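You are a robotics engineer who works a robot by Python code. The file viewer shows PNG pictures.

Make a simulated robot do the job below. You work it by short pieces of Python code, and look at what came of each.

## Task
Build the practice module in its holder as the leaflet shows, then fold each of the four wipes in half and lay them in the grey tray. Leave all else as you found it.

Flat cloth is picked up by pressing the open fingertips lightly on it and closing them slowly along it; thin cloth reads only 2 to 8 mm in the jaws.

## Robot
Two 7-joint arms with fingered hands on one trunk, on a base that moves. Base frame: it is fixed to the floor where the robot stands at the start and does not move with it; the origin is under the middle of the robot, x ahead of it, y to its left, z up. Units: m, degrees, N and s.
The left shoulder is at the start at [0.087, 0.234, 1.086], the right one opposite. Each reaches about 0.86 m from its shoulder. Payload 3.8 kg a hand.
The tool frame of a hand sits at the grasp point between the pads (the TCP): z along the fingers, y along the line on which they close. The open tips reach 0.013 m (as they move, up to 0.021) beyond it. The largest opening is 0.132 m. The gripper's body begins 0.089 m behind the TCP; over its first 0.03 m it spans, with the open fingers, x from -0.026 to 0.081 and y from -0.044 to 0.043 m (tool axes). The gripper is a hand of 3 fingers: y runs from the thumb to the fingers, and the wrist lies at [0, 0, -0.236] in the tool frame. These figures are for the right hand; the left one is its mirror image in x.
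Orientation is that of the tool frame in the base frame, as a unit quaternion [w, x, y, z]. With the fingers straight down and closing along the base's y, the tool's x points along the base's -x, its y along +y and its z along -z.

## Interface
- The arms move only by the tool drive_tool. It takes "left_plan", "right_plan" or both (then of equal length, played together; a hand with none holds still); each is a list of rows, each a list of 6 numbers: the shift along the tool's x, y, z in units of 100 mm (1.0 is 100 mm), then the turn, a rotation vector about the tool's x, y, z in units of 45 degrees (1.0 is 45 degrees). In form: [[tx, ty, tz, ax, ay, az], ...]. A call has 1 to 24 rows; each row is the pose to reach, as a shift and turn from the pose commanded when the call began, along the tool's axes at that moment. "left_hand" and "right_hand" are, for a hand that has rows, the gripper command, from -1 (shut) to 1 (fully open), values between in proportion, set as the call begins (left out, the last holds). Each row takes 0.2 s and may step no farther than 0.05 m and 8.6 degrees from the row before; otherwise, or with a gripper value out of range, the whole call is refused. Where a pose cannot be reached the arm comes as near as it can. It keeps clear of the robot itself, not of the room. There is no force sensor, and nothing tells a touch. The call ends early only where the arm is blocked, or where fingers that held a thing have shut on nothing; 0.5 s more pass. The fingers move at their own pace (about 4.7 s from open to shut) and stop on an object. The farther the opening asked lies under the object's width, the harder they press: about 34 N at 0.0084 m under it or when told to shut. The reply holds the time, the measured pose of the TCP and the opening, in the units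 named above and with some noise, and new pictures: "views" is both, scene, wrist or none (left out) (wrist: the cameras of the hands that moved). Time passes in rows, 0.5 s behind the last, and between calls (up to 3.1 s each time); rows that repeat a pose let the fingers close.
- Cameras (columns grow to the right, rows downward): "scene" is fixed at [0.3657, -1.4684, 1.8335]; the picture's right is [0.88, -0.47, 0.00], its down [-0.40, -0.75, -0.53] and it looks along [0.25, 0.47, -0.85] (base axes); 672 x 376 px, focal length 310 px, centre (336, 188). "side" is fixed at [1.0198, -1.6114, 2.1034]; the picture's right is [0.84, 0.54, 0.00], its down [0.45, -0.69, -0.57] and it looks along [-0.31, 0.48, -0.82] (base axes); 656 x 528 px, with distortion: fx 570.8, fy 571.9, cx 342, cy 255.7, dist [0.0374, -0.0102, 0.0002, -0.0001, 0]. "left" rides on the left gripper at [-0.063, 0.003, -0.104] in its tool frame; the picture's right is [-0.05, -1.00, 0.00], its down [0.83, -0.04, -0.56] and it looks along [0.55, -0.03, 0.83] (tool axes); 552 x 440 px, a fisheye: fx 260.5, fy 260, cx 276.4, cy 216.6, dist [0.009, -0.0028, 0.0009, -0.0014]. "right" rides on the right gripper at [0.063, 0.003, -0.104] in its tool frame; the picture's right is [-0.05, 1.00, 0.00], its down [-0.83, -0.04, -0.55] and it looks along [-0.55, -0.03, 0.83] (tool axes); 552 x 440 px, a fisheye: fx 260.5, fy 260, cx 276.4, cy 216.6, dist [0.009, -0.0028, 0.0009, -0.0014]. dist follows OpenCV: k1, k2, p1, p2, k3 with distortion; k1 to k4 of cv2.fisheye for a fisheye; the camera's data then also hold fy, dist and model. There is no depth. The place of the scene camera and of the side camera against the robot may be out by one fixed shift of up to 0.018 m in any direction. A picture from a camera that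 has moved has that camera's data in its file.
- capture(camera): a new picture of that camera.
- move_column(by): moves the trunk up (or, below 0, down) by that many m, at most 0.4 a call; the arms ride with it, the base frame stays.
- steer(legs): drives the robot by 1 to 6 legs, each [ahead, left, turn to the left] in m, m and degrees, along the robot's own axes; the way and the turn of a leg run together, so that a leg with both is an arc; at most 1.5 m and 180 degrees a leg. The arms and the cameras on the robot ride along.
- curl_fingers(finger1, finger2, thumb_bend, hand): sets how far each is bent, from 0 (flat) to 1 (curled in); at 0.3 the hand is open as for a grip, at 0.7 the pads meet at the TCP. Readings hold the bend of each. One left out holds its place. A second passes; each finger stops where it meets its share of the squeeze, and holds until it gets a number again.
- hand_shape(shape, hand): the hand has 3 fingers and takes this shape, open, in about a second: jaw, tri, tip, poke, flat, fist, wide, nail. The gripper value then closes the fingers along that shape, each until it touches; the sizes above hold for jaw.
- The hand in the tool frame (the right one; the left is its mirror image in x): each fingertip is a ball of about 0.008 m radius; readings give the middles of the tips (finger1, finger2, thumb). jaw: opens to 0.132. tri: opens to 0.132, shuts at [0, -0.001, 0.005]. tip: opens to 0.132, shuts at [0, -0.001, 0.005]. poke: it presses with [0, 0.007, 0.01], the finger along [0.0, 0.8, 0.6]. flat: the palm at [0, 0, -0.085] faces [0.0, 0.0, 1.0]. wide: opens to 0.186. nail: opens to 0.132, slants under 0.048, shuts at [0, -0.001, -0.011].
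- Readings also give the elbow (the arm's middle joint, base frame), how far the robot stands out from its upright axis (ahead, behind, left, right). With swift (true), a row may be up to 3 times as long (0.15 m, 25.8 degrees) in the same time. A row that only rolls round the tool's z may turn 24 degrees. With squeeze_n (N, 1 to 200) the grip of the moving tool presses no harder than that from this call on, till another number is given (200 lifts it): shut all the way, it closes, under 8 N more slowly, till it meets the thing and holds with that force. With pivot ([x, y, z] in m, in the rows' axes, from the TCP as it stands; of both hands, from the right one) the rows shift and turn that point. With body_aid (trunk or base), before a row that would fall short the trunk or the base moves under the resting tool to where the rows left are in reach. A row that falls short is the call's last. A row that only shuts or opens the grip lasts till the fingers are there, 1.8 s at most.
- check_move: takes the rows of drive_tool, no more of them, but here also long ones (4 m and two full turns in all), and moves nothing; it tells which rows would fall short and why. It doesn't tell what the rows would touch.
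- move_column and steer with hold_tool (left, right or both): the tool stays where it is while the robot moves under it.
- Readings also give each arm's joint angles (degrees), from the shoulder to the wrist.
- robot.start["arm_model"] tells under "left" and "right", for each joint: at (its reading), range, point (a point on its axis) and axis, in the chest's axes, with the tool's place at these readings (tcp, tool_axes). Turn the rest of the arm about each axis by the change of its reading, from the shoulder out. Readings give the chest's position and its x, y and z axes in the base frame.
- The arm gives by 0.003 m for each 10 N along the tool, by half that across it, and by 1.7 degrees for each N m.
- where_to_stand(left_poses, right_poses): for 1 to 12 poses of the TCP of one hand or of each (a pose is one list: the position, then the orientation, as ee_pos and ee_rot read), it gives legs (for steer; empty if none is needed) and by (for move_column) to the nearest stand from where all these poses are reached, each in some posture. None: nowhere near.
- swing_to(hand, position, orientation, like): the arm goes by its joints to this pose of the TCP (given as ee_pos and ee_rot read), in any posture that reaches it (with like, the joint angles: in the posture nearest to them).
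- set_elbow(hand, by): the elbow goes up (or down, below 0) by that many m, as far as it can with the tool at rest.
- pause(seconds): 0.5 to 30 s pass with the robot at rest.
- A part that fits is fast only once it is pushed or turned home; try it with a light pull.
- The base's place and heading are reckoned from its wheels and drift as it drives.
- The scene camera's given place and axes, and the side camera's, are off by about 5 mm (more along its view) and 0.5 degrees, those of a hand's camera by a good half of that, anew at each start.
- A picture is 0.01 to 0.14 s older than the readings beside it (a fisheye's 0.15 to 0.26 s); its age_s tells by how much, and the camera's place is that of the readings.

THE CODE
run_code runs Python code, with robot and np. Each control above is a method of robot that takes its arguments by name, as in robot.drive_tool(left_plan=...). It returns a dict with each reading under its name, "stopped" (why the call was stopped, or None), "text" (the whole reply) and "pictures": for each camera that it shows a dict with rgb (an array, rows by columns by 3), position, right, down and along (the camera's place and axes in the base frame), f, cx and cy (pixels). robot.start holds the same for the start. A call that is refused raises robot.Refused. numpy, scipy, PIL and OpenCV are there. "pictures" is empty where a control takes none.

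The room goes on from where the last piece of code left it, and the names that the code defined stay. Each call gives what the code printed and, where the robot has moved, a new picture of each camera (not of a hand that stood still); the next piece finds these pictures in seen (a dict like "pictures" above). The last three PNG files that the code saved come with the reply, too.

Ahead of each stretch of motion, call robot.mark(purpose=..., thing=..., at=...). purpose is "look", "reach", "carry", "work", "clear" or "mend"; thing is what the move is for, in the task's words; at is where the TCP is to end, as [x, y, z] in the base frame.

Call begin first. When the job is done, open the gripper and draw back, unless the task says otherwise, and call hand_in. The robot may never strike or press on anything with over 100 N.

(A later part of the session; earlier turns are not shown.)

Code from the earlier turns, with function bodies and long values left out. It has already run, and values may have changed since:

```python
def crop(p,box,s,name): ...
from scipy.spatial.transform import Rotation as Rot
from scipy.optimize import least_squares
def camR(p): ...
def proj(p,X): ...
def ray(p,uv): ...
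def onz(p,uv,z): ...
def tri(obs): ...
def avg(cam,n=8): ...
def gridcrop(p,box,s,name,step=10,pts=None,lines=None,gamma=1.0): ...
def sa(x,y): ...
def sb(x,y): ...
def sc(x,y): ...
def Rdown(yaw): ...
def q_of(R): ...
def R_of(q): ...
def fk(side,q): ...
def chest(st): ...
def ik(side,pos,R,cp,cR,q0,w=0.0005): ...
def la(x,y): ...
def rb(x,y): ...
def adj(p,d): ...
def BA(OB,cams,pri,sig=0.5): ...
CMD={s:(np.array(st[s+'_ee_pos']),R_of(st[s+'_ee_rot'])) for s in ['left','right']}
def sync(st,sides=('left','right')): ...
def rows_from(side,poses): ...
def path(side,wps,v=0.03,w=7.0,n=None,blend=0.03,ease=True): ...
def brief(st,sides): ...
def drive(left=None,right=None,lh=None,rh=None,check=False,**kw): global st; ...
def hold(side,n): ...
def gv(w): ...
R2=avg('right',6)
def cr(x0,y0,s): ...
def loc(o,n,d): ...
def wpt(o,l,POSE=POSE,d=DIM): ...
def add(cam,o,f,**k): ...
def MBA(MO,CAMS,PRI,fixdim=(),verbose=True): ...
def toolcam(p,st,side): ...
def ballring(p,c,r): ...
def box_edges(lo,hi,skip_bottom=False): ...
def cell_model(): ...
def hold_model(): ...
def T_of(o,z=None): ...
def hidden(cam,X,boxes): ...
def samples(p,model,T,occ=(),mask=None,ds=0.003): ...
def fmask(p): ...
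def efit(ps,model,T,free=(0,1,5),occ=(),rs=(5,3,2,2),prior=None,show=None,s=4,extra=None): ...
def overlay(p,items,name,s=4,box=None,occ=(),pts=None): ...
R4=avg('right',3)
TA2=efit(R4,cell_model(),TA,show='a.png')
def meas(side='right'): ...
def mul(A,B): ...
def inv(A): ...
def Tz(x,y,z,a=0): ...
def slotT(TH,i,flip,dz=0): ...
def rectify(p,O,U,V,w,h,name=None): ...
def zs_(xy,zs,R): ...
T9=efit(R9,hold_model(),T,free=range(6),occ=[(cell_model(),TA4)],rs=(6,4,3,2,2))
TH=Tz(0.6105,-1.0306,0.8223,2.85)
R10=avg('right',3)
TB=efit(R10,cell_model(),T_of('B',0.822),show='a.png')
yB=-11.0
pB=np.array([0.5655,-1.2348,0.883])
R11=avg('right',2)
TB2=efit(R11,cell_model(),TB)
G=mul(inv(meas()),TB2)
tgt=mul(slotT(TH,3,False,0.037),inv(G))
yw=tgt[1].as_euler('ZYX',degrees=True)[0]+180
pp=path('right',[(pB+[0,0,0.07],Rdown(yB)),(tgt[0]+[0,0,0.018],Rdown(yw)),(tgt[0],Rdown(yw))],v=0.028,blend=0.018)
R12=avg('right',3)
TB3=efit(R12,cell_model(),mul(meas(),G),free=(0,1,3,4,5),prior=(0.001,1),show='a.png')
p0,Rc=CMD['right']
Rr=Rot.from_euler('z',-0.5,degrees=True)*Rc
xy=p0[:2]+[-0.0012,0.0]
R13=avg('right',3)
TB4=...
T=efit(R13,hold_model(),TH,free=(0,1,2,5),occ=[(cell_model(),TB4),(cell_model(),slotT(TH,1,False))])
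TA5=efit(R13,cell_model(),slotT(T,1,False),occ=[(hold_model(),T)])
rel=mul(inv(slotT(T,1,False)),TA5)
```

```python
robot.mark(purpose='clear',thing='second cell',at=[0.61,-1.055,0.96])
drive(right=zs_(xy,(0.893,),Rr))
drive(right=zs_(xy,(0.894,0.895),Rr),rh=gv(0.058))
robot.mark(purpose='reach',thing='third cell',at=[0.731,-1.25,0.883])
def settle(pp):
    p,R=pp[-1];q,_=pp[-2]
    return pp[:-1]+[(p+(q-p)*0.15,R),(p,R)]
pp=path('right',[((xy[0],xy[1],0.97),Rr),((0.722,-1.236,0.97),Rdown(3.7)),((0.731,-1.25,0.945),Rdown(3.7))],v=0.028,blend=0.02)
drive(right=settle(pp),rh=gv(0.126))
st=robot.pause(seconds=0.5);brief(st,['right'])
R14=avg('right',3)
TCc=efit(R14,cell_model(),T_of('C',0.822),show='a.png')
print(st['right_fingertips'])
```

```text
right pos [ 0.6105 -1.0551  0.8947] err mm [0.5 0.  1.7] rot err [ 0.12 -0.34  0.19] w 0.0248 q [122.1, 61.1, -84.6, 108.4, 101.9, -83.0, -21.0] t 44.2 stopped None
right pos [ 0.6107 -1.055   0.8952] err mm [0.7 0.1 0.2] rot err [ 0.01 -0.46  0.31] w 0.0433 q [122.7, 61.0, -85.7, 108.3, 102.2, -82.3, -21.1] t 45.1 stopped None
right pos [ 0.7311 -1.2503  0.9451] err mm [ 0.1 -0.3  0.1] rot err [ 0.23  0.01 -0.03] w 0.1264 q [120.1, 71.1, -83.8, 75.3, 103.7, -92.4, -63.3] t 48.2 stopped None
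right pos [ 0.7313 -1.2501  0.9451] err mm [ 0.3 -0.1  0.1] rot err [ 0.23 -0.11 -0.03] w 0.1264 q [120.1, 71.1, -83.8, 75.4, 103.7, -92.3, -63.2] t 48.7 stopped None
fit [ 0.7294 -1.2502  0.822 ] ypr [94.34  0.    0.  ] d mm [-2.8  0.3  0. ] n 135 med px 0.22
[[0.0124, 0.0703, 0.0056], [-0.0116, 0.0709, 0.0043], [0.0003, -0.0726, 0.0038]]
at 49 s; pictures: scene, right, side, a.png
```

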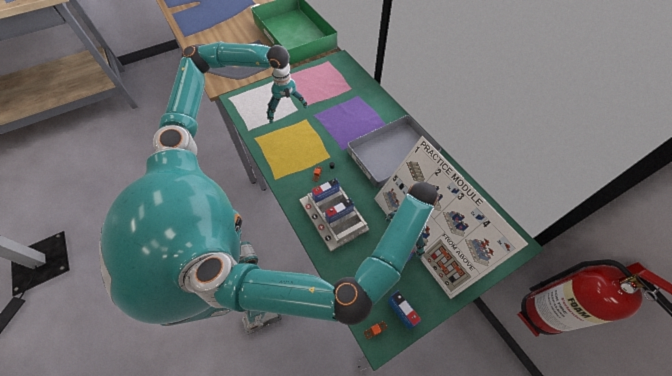

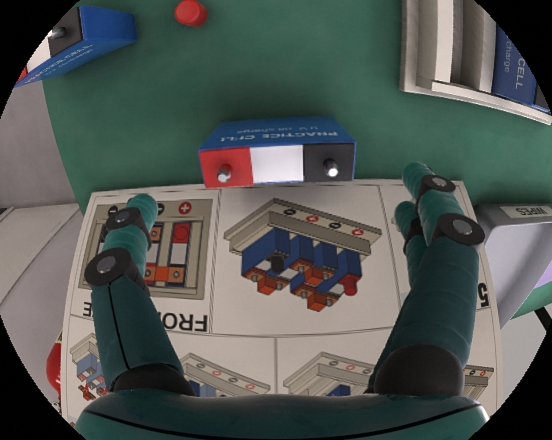

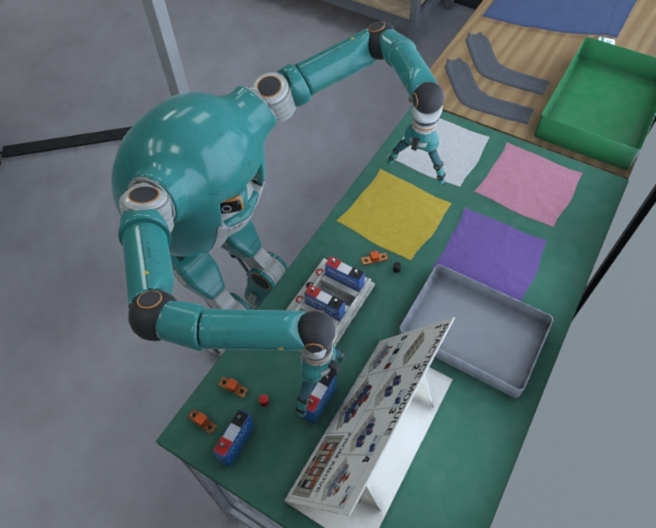

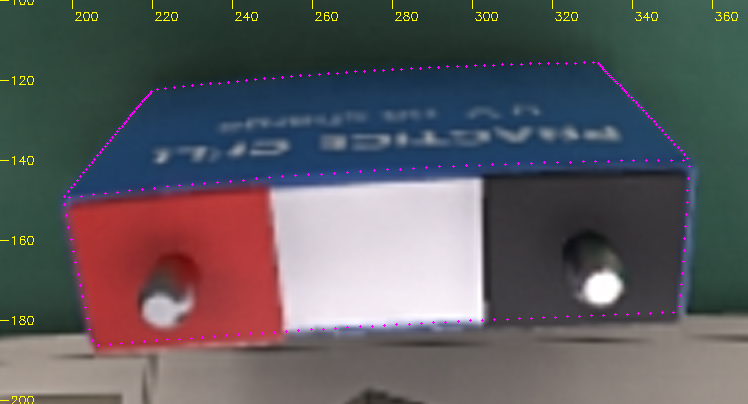

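```python
CD=dict(L=0.099,W=0.027,H=0.074,tp=0.0012,pa=0.048,pc=0.016,pw=0.0125,ps=0.032,ph=0.089,pr=0.003)
def cell2(d=None,posts=True):
    d=d or CD;lo=np.array([-d['L']/2,-d['W']/2,0]);hi=np.array([d['L']/2,d['W']/2,d['H']])
    E=[e for e in box_edges(lo,hi) if not(e[0][2]==hi[2] and e[1][2]==hi[2])];B=[(lo,hi)];up=[np.array([0,0,1.])]
    for s in(-1,1):
        z=d['H']+d['tp'];c=[np.array([s*d['pc'],-d['pw'],z]),np.array([s*d['pa'],-d['pw'],z]),np.array([s*d['pa'],d['pw'],z]),np.array([s*d['pc'],d['pw'],z])]
        E+=[(c[i],c[(i+1)%4],up) for i in range(4)]
        B.append((np.array([s*d['ps']-0.005,-0.005,z]),np.array([s*d['ps']+0.005,0.005,d['ph']+0.001])))
    return E,B
gridcrop(R4,(215,75,325,315),4.5,'a.png',20);gridcrop(R14,(190,108,365,195),7,'b.png',20)
```

```text
at 49 s; pictures: a.png, b.png
```

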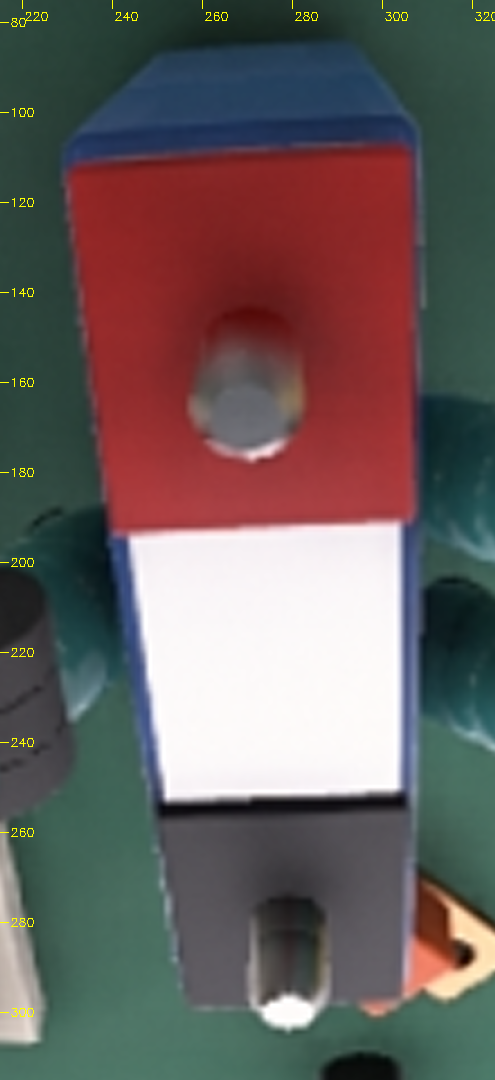

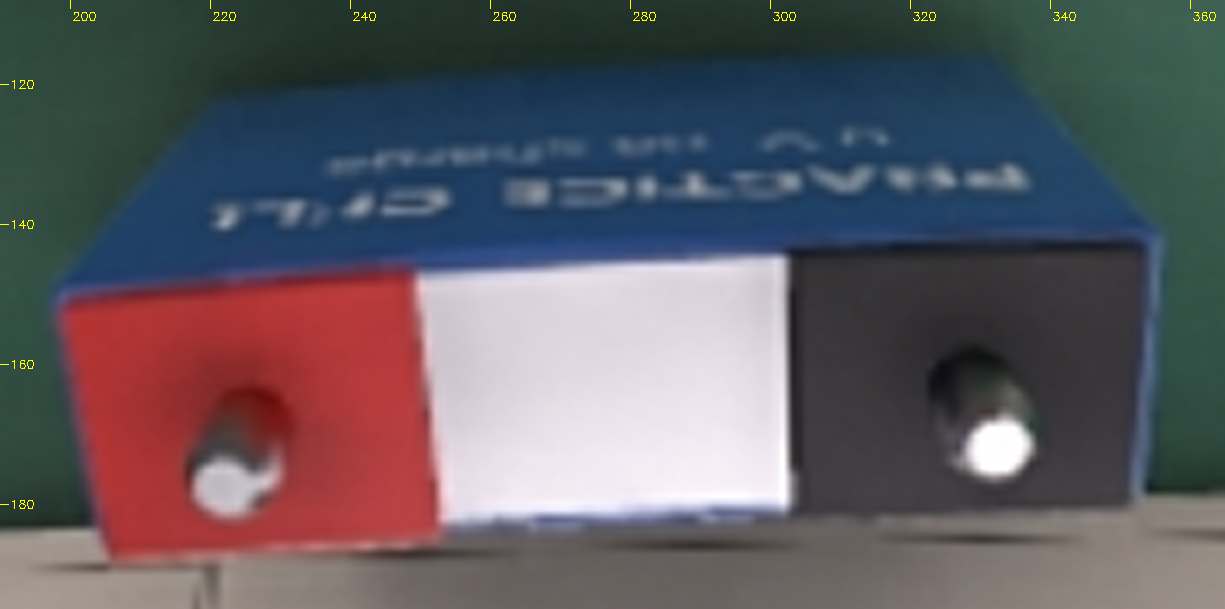

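```python
def cl(n,d):
    s=-1 if n[1]=='p' else 1
    if n[0]=='P': return [s*d['ps'],0,d['ph']]
    t=1 if n[2]=='l' else -1
    if n[0]=='b': return [s*d['L']/2,t*d['W']/2,0]
    return [s*(d['pa'] if n[0]=='o' else d['pc']),t*d['pw'],d['H']+d['tp']]
V=[(R4,cr(215,75,4.5),TA2,dict(opr=(67,172),opl=(413,152),ipr=(110,535),ipl=(417,521),imr=(156,818),iml=(411,810),omr=(184,1005),oml=(404,1000),Pp=(246,414),Pm=(288,1011),bpr=(160,53),bpl=(354,40))),
   (R14,cr(190,108,7),TCc,dict(opl=(58,306),ipl=(414,278),ipr=(442,538),opr=(108,560),iml=(794,257),oml=(1146,249),omr=(1130,505),imr=(795,512),Pp=(226,487),Pm=(999,447),bpl=(213,103),bml=(992,53))),
   (R2,cr(395,45,9),TA2,dict(opr=(445,135),opl=(632,165),ipl=(612,437),ipr=(437,412),imr=(408,697),iml=(580,708),oml=(543,957),omr=(378,952),bpr=(126,98),bmr=(97,780),Pp=(604,305),Pm=(535,873)))]
dk=['L','W','H','pa','pc','pw','ps','ph']
def f(x,pr=False):
    d=dict(CD);d.update(zip(dk,x[:8]));r=[]
    for i,(p,g,T,pts) in enumerate(V):
        y=x[8+6*i:14+6*i];t=np.r_[T[0][:2]+y[:2],0.8223+y[2]];R=Rot.from_rotvec(y[3:])*T[1]
        e=proj(p,R.apply([cl(n,d) for n in pts])+t)-np.array([g(*v) for v in pts.values()])
        if pr: print(t,R.as_euler('ZYX',degrees=True),np.abs(e).max(1).round(1))
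        r+=[e.ravel()/0.4,[y[2]/0.001,y[3]/0.007,y[4]/0.007]]
    return np.concatenate(r)
sol=least_squares(f,np.r_[[CD[k] for k in dk],np.zeros(18)],loss='soft_l1',x_scale=0.001);f(sol.x,True)
CD.update(zip(dk,sol.x[:8]));print({k:round(v*1000,1) for k,v in CD.items()})
TCc=efit(R14,cell2(),(np.r_[TCc[0][:2],0.8223],TCc[1]),show='a.png',s=6)
```

```text
[ 0.5201 -0.866   0.823 ] [5.546  0.4058 0.2508] [0.2 0.1 0.5 0.6 0.2 0.4 0.6 0.3 0.2 0.3 0.2 0.3]
[ 0.7292 -1.25    0.8224] [94.0799 -0.026   0.3475] [0.7 0.4 0.2 0.8 0.4 0.3 0.5 1.2 0.2 0.4 0.5 0.4]
[ 0.5188 -0.8654  0.8219] [5.505  0.2017 0.1927] [0.4 0.4 0.1 0.2 0.2 0.2 0.1 0.4 0.1 0.1 0.5 0.6]
{'L': np.float64(98.4), 'W': np.float64(26.2), 'H': np.float64(76.3), 'tp': 1.2, 'pa': np.float64(47.6), 'pc': np.float64(16.3), 'pw': np.float64(12.8), 'ps': np.float64(32.2), 'ph': np.float64(90.4), 'pr': 3.0}
fit [ 0.7291 -1.2499  0.8223] ypr [94.01  0.    0.  ] d mm [-0.3  0.3  0. ] n 154 med px 0.16
at 49 s; pictures: a.png
```

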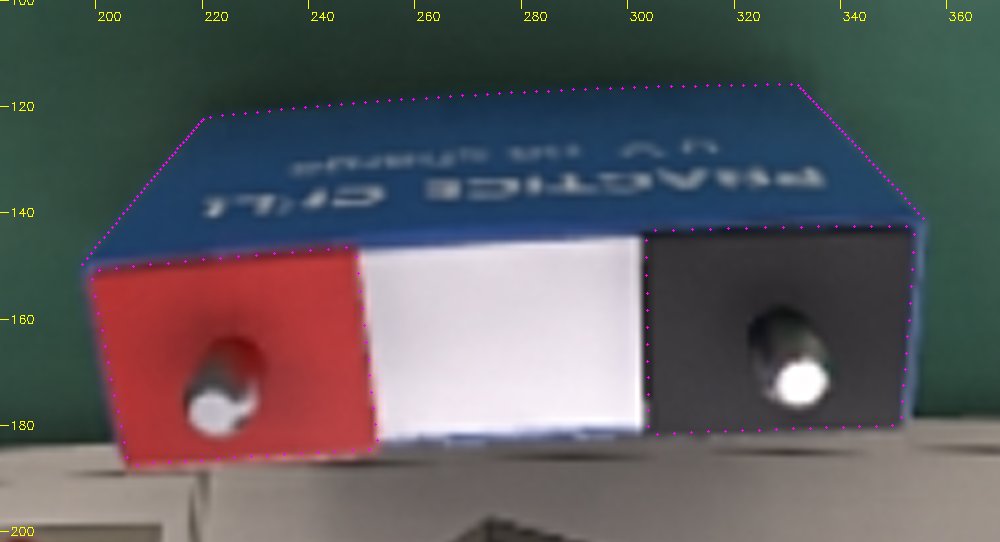

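```python
yC=4.0;pC=np.array([0.7292,-1.249,0.883])
drive(right=path('right',[(pC,Rdown(yC))],v=0.02),rh=gv(0.112))
drive(right=hold('right',1),rh=-1)
print(st['right_fingertips'],st['right_bend'])
R15=avg('right',3)
TC2=efit(R15,cell2(),TCc,free=(0,1,2,3,4,5),prior=(0.001,0.7),show='a.png')
```

```text
right pos [ 0.7293 -1.2486  0.8833] err mm [0.1 0.4 0.3] rot err [0.   0.   0.01] w 0.1096 q [114.9, 71.0, -86.2, 78.7, 102.1, -84.8, -62.0] t 50.2 stopped None
right pos [ 0.729  -1.2494  0.8828] err mm [-0.2 -0.4 -0.2] rot err [ 0.23  0.01 -0.1 ] w 0.092 q [114.8, 71.1, -86.1, 78.7, 102.2, -84.7, -62.1] t 51.8 stopped None
[[0.0116, 0.0547, 0.0045], [-0.0119, 0.0557, 0.0049], [0.0005, -0.0556, 0.0038]] [0.42, 0.42, 0.43]
fit [ 0.7295 -1.2499  0.8224] ypr [93.83  0.11 -0.52] d mm [0.4 0.  0.1] n 119 med px 0.14
at 52 s; pictures: scene, right, side, a.png
```

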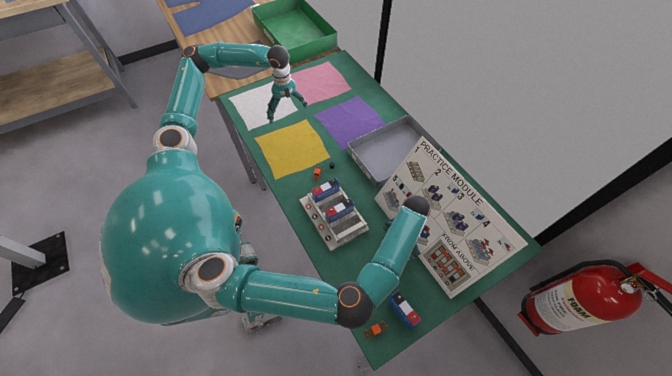

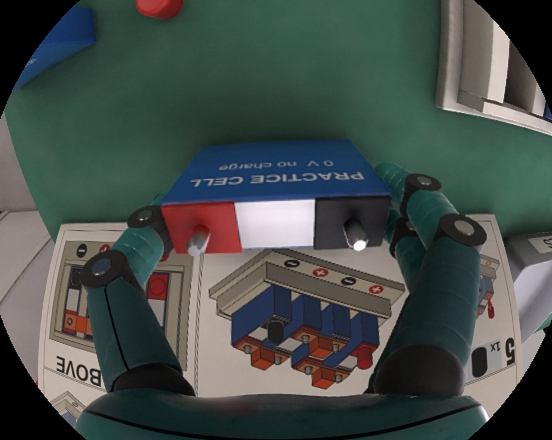

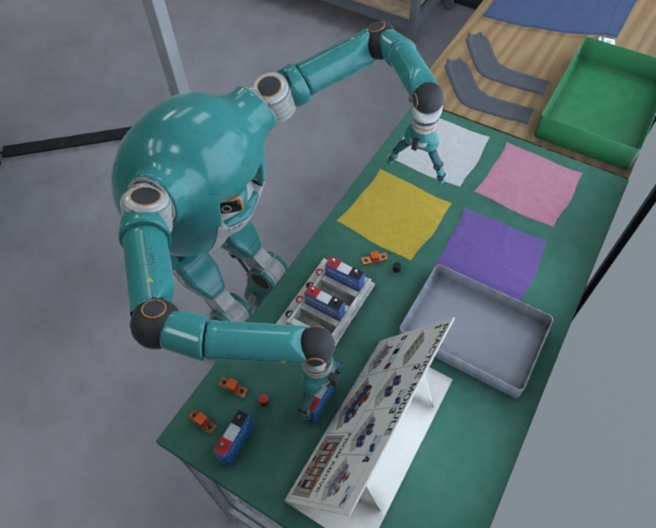

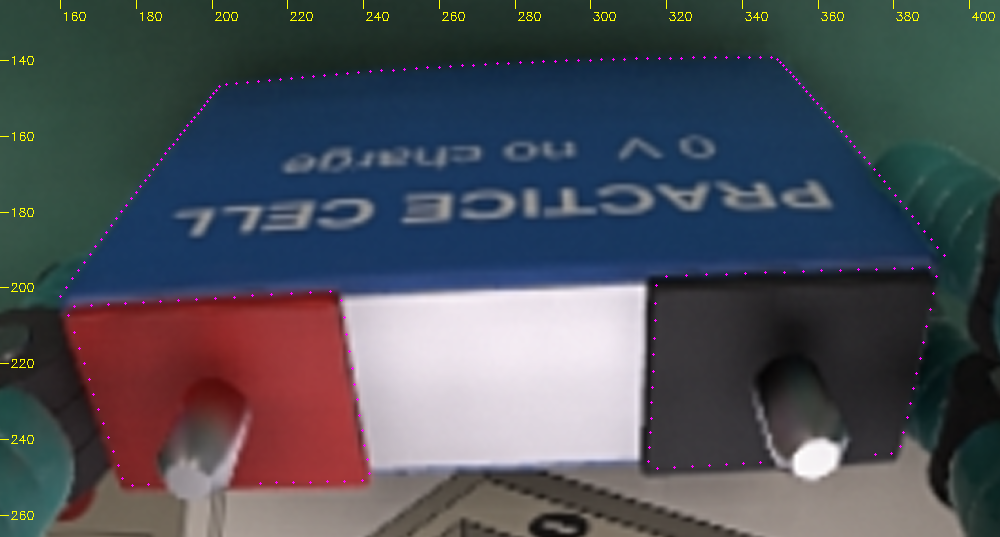

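```python
G=mul(inv(meas()),TC2)
tgt=mul(slotT(TH,2,True,0.037),inv(G));print(tgt[0],tgt[1].as_euler('ZYX',degrees=True))
yw=(tgt[1].as_euler('ZYX',degrees=True)[0]+180)%360;print(yw)
robot.mark(purpose='carry',thing='third cell to slot 2',at=list(map(float,tgt[0]-[0,0,0.037])))
t=tgt[0]
pp=path('right',[(pC+[-0.003,0,0.05],Rdown(yC)),((0.69,-1.19,1.005),Rdown(32)),((t[0],t[1],1.012),Rdown(yw)),(t,Rdown(yw))],v=0.028,w=7.2,blend=0.018)
for p,R in pp: print(p.round(3),round((R.as_euler('ZYX',degrees=True)[0]+180)%360))
drive(right=settle(pp),check=True)
```

```text
[ 0.6089 -1.0066  0.9313] [-87.085   -0.5123 179.6606]
92.91499222150016
[ 0.729 -1.249  0.892] 4
[ 0.727 -1.249  0.917] 4
[ 0.722 -1.242  0.94 ] 7
[ 0.713 -1.228  0.958] 14
[ 0.704 -1.213  0.976] 21
[ 0.695 -1.199  0.994] 28
[ 0.686 -1.181  1.005] 35
[ 0.677 -1.16   1.006] 42
[ 0.668 -1.139  1.007] 49
[ 0.658 -1.118  1.008] 56
[ 0.649 -1.097  1.009] 63
[ 0.64  -1.076  1.009] 70
[ 0.63  -1.055  1.01 ] 77
[ 0.621 -1.034  1.011] 84
[ 0.612 -1.014  1.01 ] 91
[ 0.609 -1.007  0.993] 93
[ 0.609 -1.007  0.965] 93
[ 0.609 -1.007  0.94 ] 93
[ 0.609 -1.007  0.931] 93
every row is in reach
right fingertips at the last pose, as now bent (base frame): [[0.555, -1.021, 0.926], [0.553, -0.997, 0.926], [0.665, -1.004, 0.927]]
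at 52 s; pictures: scene, side
```

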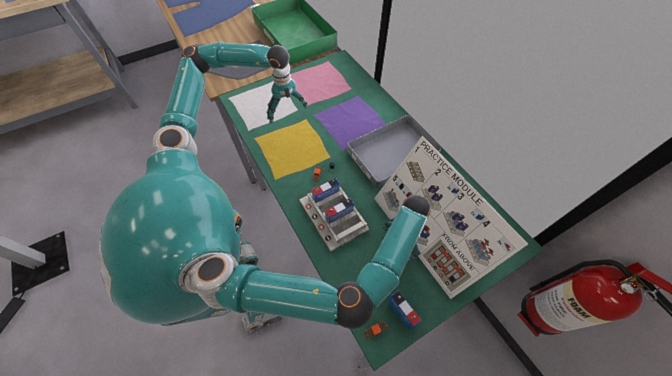

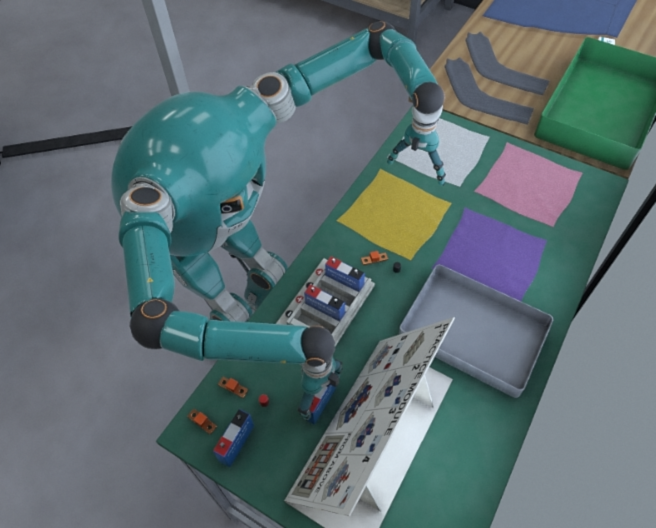

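```python
drive(right=settle(pp))
st=robot.pause(seconds=0.5)
R16=avg('right',3)
TA5=slotT(TH,1,False);TB5=slotT(TH,3,False)
TC3=efit(R16,cell2(),mul(meas(),G),free=range(6),prior=(0.001,0.7),occ=[(cell2(),TB5)],show='a.png')
T=efit(R16,hold_model(),TH,free=(0,1,2,5),occ=[(cell2(),TC3),(cell2(),TA5),(cell2(),TB5)],show='b.png')
rel=mul(inv(slotT(T,2,True)),TC3);print('cell rel slot',rel[0]*1000,rel[1].as_euler('ZYX',degrees=True))
TB6=efit(R16,cell2(),slotT(T,3,False),occ=[(hold_model(),T)],show='c.png')
rel=mul(inv(slotT(T,3,False)),TB6);print('B rel slot',rel[0]*1000,rel[1].as_euler('ZYX',degrees=True))
```

```text
right pos [ 0.6092 -1.0063  0.9309] err mm [ 0.3  0.3 -0.4] rot err [-0.08  0.08 -0.16] w 0.0916 q [121.9, 52.9, -76.3, 102.7, 102.9, -90.8, -106.0] t 56.3 stopped None
fit [ 0.6092 -1.0061  0.8693] ypr [-177.34    0.2    -0.14] d mm [-0.7 -0.2 -1.2] n 117 med px 0.12
fit [ 0.6096 -1.0302  0.8233] ypr [2.75 0.   0.  ] d mm [-0.9  0.4  1. ] n 224 med px 0.17
cell rel slot [-0.7603 -0.078  34.4443] [-0.0905  0.202  -0.137 ]
fit [ 0.6106 -1.0543  0.8348] ypr [3.15 0.   0.  ] d mm [-0.2 -0.2  0. ] n 118 med px 0.63
B rel slot [-0.1609 -0.1527  0.    ] [0.4041 0.     0.    ]
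at 57 s; pictures: scene, right, side, a.png, b.png, c.png
```

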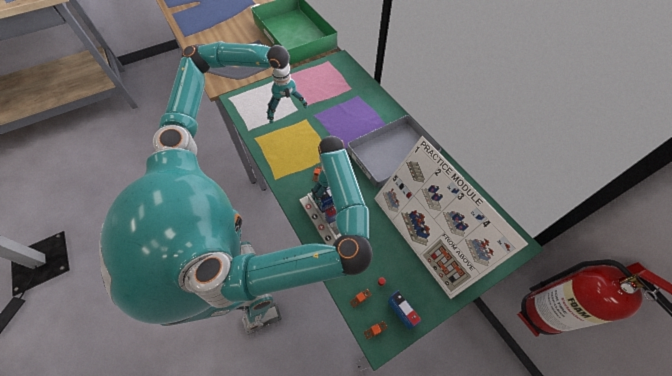

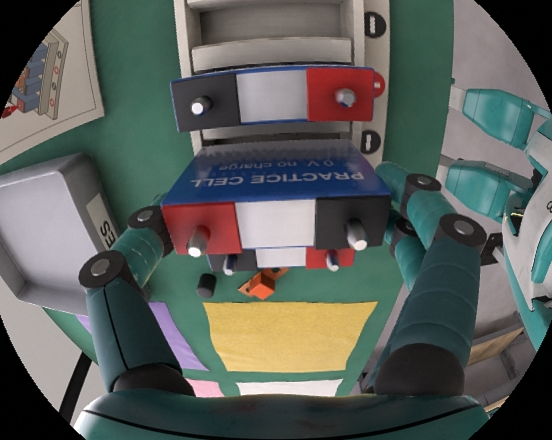

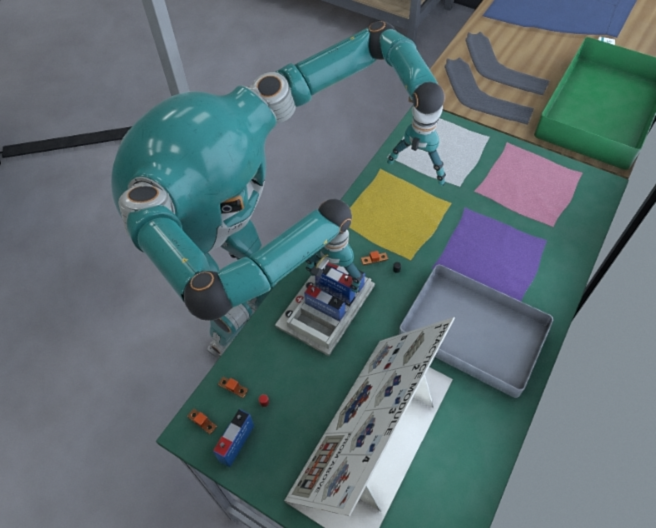

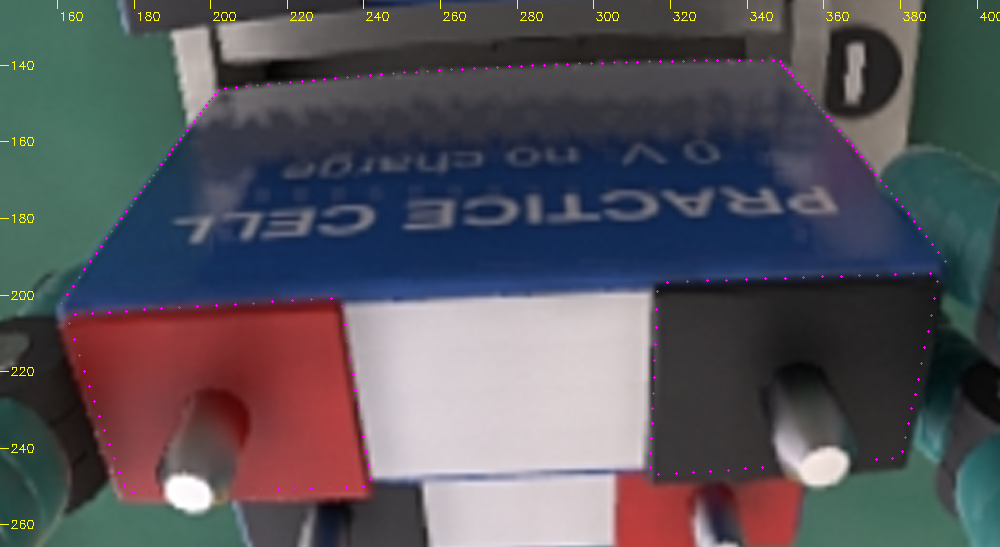

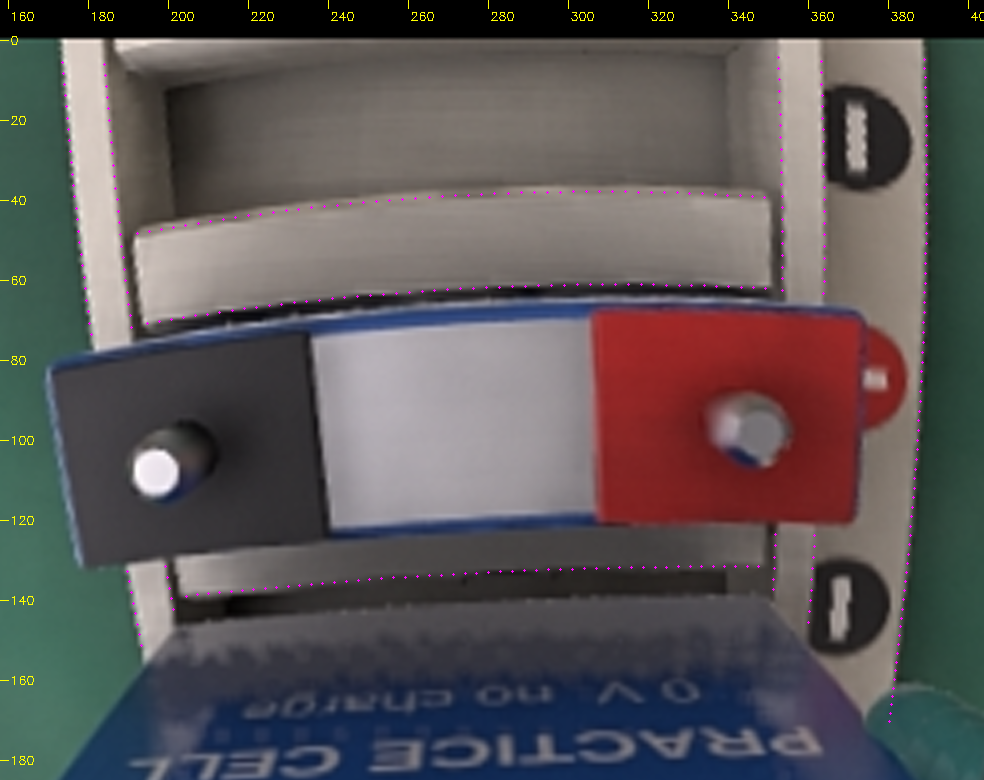

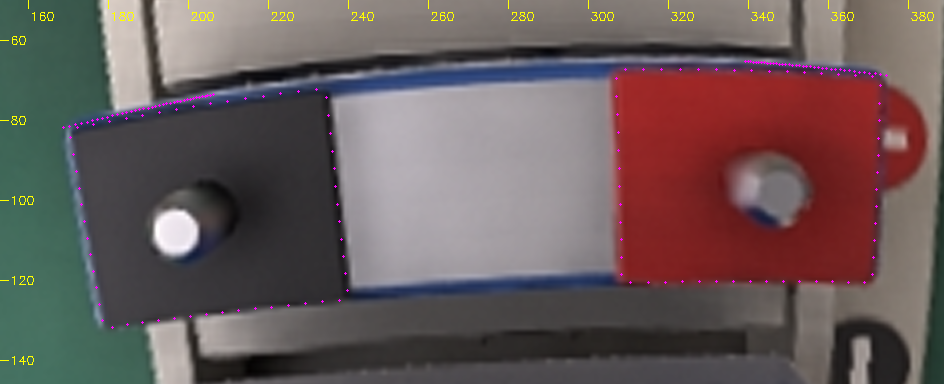

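```python
p0,Rr=CMD['right'];xy=p0[:2]+[-0.0007,-0.0001]
drive(right=zs_(xy,(0.927,0.919,0.910,0.902,0.897,0.893,0.890,0.8885),Rr))
R17=avg('right',2)
TC4=efit(R17,cell2(),mul(meas(),G),free=range(6),prior=(0.001,0.7),occ=[(cell2(),TB5)])
TB7=efit(R17,cell2(),TB6,free=(0,1,2,5))
print('C rel B',mul(inv(TB7),TC4)[0]*1000)
zerr=meas()[0][2]
assert zerr<0.8965
robot.mark(purpose='clear',thing='third cell',at=[0.608,-1.007,0.96])
drive(right=zs_(xy,(0.893,),Rr))
drive(right=zs_(xy,(0.894,0.895),Rr),rh=gv(0.126))
robot.mark(purpose='reach',thing='fourth cell',at=[0.627,-1.424,0.883])
pp=path('right',[((xy[0],xy[1],0.965),Rr),((0.625,-1.405,0.97),Rdown(6.5)),((0.626,-1.424,0.945),Rdown(6.5))],v=0.035,blend=0.02)
drive(right=settle(pp))
st=robot.pause(seconds=0.5)
R18=avg('right',3)
TD=efit(R18,cell2(),(np.array([0.626,-1.425,0.8223]),Rot.from_euler('z',96.5,degrees=True)),show='a.png',rs=(7,5,3,2,2))
TD_=efit(R18,cell2(),TD,free=(0,1,2,5))
```

```text
right pos [ 0.6083 -1.0067  0.8942] err mm [ 0.1 -0.   5.7] rot err [-0.    0.16 -0.16] w 0.0914 q [119.3, 52.6, -78.8, 104.2, 99.7, -87.1, -105.3] t 58.4 stopped None
fit [ 0.6075 -1.0056  0.8363] ypr [-177.37    0.13   -2.09] d mm [-1.3  0.6  2.5] n 80 med px 0.27
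fit [ 0.6102 -1.0549  0.8355] ypr [3.15 0.   0.  ] d mm [-0.4 -0.6  0.7] n 150 med px 0.4
C rel B [ 0.0453 49.3644  0.8226]
right pos [ 0.6083 -1.0067  0.8945] err mm [ 0.1 -0.   1.5] rot err [-0.    0.16 -0.16] w 0.0914 q [119.4, 52.6, -78.7, 104.2, 99.9, -87.2, -105.3] t 58.8 stopped None
right pos [ 0.6083 -1.0066  0.8945] err mm [ 0.1  0.1 -0.5] rot err [-0.08  0.08 -0.16] w 0.1174 q [119.4, 52.5, -78.7, 104.2, 99.8, -87.3, -105.2] t 59.8 stopped None
right pos [ 0.6259 -1.424   0.9454] err mm [-0.1  0.   0.4] rot err [0.   0.   0.04] w 0.126 q [111.7, 99.4, -80.5, 88.0, 104.3, -92.1, -82.4] t 63.7 stopped None
fit [ 0.6269 -1.4237  0.8223] ypr [96.82  0.    0.  ] d mm [0.9 1.3 0. ] n 153 med px 0.16
fit [ 0.6268 -1.4238  0.8228] ypr [96.96  0.    0.  ] d mm [-0.1 -0.1  0.5] n 152 med px 0.19
at 64 s; pictures: scene, right, side, a.png
```

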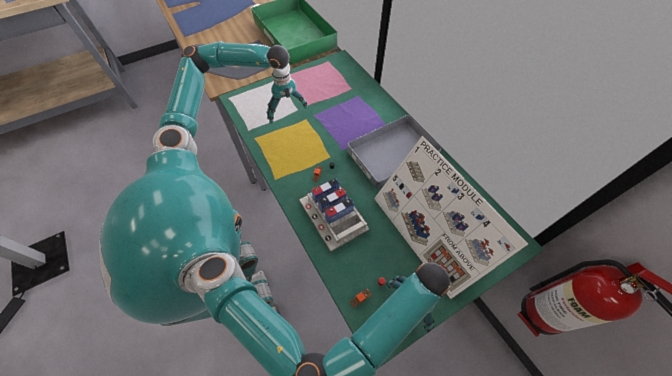

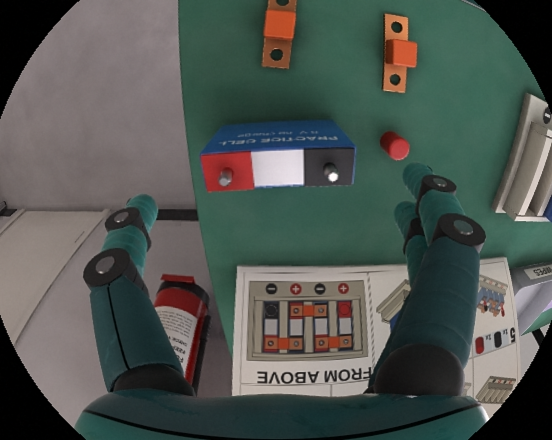

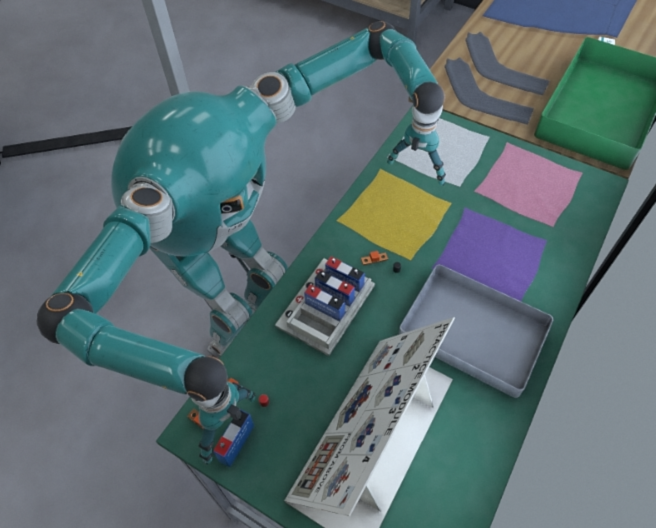

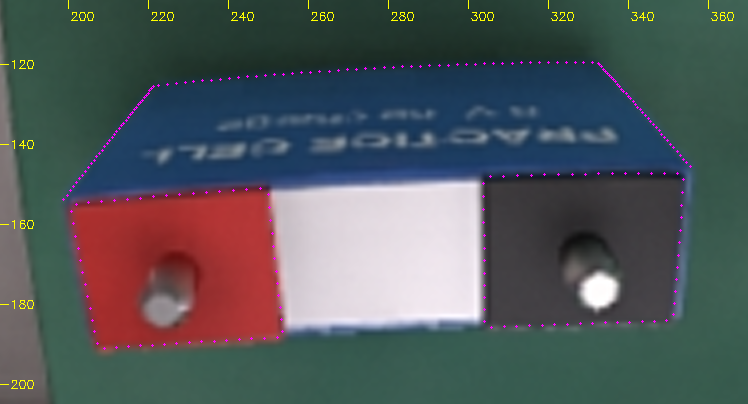

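```python
yD=6.9;pD=np.array([0.627,-1.4228,0.883])
drive(right=path('right',[(pD,Rdown(yD))],v=0.02),rh=gv(0.112))
drive(right=hold('right',1),rh=-1)
print(st['right_fingertips'])
R19=avg('right',3)
TD2=efit(R19,cell2(),TD,free=(0,1,2,3,4,5),prior=(0.001,0.7))
assert 0.088<st['right_gripper_width']<0.1
G=mul(inv(meas()),TD2)
tgt=mul(slotT(TH,4,True,0.037),inv(G));print(tgt[0],tgt[1].as_euler('ZYX',degrees=True))
yw=(tgt[1].as_euler('ZYX',degrees=True)[0]+180)%360;t=tgt[0]+[-0.0007,0,0]
robot.mark(purpose='carry',thing='fourth cell to slot 4',at=list(map(float,t-[0,0,0.037])))
pp=path('right',[(pD+[0,0,0.06],Rdown(yD)),((t[0]+0.002,t[1]-0.04,0.958),Rdown(yw)),((t[0],t[1],0.952),Rdown(yw)),(t,Rdown(yw))],v=0.028,w=7.2,blend=0.016)
drive(right=settle(pp))
st=robot.pause(seconds=0.5)
R20=avg('right',3)
TD3=efit(R20,cell2(),mul(meas(),G),free=range(6),prior=(0.001,0.7),show='a.png')
T=efit(R20,hold_model(),TH,free=(0,1,2,5),occ=[(cell2(),TD3),(cell2(),TA5),(cell2(),TB5)],show='b.png',prior=(0.002,0.5))
rel=mul(inv(slotT(T,4,True)),TD3);print('cell rel slot',rel[0]*1000,rel[1].as_euler('ZYX',degrees=True))
```

```text
right pos [ 0.627  -1.4227  0.8825] err mm [ 0.   0.1 -0.5] rot err [-0.01  0.11  0.1 ] w 0.1092 q [107.9, 98.6, -86.5, 90.4, 103.8, -81.9, -82.3] t 65.7 stopped None
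right pos [ 0.6269 -1.4232  0.8829] err mm [-0.1 -0.4 -0.1] rot err [0.11 0.12 0.1 ] w 0.092 q [107.9, 98.6, -86.5, 90.3, 103.9, -81.9, -82.4] t 67.3 stopped None
[[0.0122, 0.0549, 0.0046], [-0.0121, 0.0548, 0.0054], [0.0, -0.056, 0.0042]]
fit [ 0.6271 -1.4238  0.8224] ypr [96.95 -0.53  0.16] d mm [ 0.2 -0.1  0.1] n 122 med px 0.15
[ 0.6129 -1.1029  0.9314] [ -87.1089    0.0556 -179.5955]
right pos [ 0.6126 -1.1034  0.9311] err mm [ 0.4 -0.5 -0.3] rot err [-0.   -0.   -0.14] w 0.0916 q [120.9, 68.8, -78.5, 109.0, 104.5, -89.4, -116.1] t 71.5 stopped None
fit [ 0.6119 -1.103   0.871 ] ypr [-177.14   -0.7     0.1 ] d mm [-1.5 -0.1  0.5] n 129 med px 0.19
fit [ 0.6092 -1.0303  0.8231] ypr [2.83 0.   0.  ] d mm [-1.3  0.3  0.8] n 234 med px 0.34
cell rel slot [ 0.8998  0.6948 36.2546] [ 0.0331 -0.6969  0.1006]
at 72 s; pictures: scene, right, side, a.png, b.png
```

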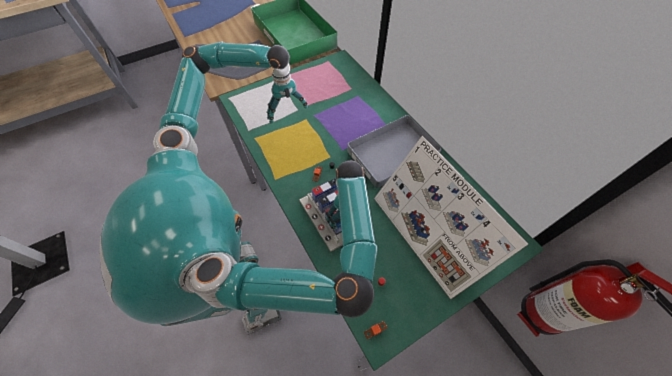

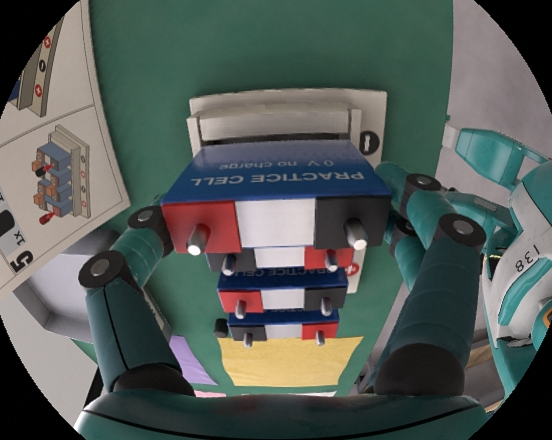

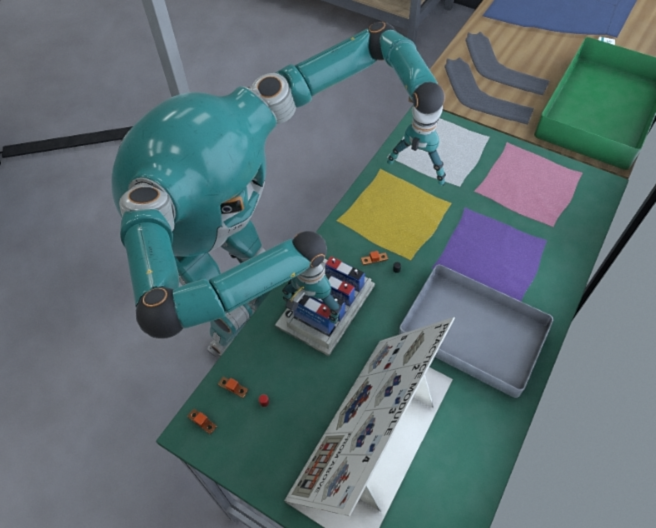

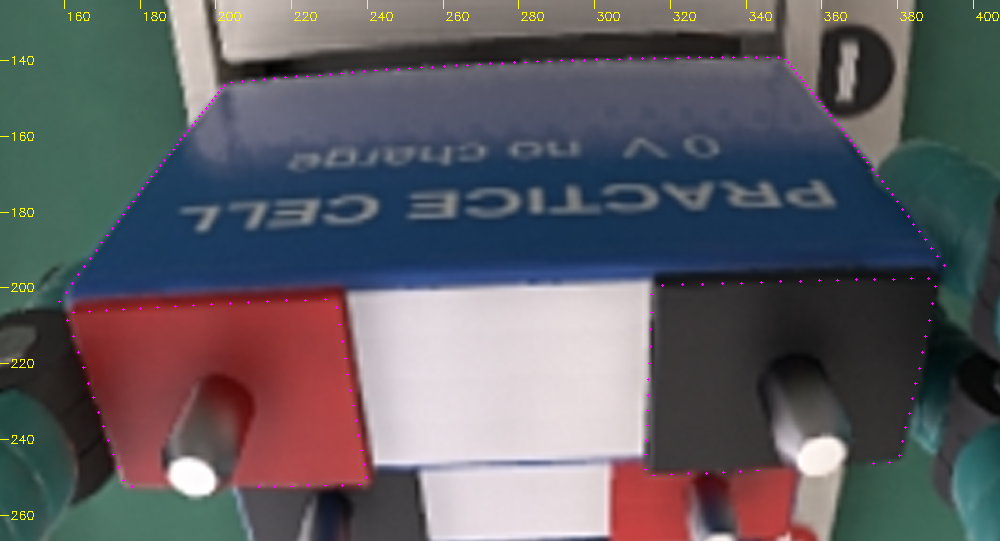

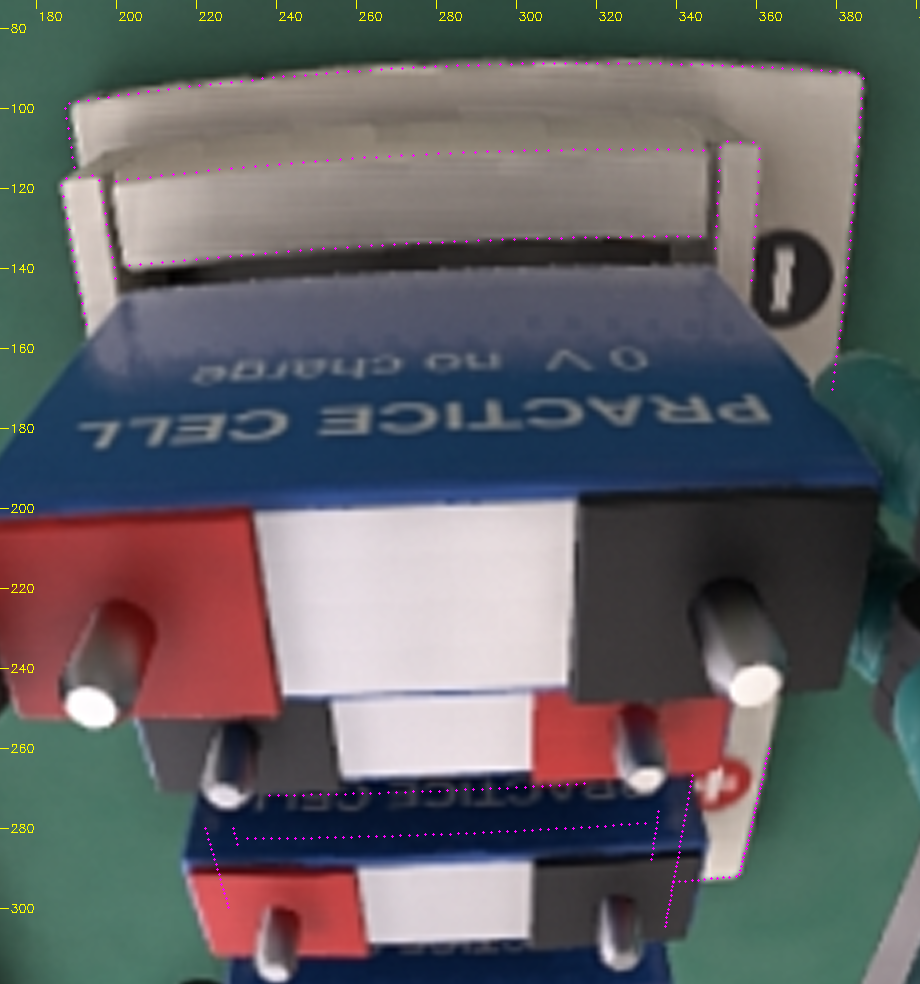

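```python
p0,Rr=CMD['right'];xy=p0[:2]+[0.0005,0.0005]
drive(right=zs_(xy,(0.927,0.919,0.910,0.902,0.897,0.893,0.890,0.8885),Rr))
assert meas()[0][2]<0.8965
robot.mark(purpose='clear',thing='fourth cell',at=[0.613,-1.103,0.95])
drive(right=zs_(xy,(0.893,),Rr))
drive(right=zs_(xy,(0.894,0.895,0.90,0.915,0.935,0.95),Rr),rh=gv(0.116))
R21=avg('right',3)
robot.mark(purpose='reach',thing='first link',at=[0.538,-1.33,0.84])
pp=path('right',[((0.59,-1.17,0.955),Rdown(68)),((0.538,-1.329,0.90),Rdown(6)),((0.538,-1.329,0.88),Rdown(6))],v=0.028,blend=0.02)
drive(right=settle(pp),rh=gv(0.046))
st=robot.pause(seconds=0.5)
R22=avg('right',3)
gridcrop(R22,(220,100,340,260),6,'a.png',10)
gridcrop(R21,(160,120,400,380),4,'b.png',20)
```

```text
right pos [ 0.6134 -1.1018  0.8944] err mm [0.7 0.6 5.9] rot err [ 0.09 -0.24 -0.14] w 0.0914 q [116.8, 68.0, -79.5, 110.1, 100.5, -85.9, -115.3] t 73.8 stopped None
right pos [ 0.6134 -1.1022  0.8948] err mm [0.7 0.2 1.8] rot err [ 0.16  0.   -0.14] w 0.0911 q [116.9, 68.0, -79.4, 110.1, 100.6, -86.2, -115.2] t 74.4 stopped None
right pos [ 0.613  -1.1025  0.9506] err mm [ 0.3 -0.1  0.6] rot err [ 0.16  0.   -0.14] w 0.1163 q [121.9, 68.7, -77.2, 107.8, 105.9, -91.4, -116.5] t 76.1 stopped None
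right pos [ 0.5378 -1.3291  0.8803] err mm [-0.2 -0.1  0.3] rot err [0.11 0.01 0.07] w 0.0462 q [108.9, 107.8, -84.8, 121.3, 101.8, -79.3, -59.4] t 79.5 stopped None
at 80 s; pictures: scene, right, side, a.png, b.png
```

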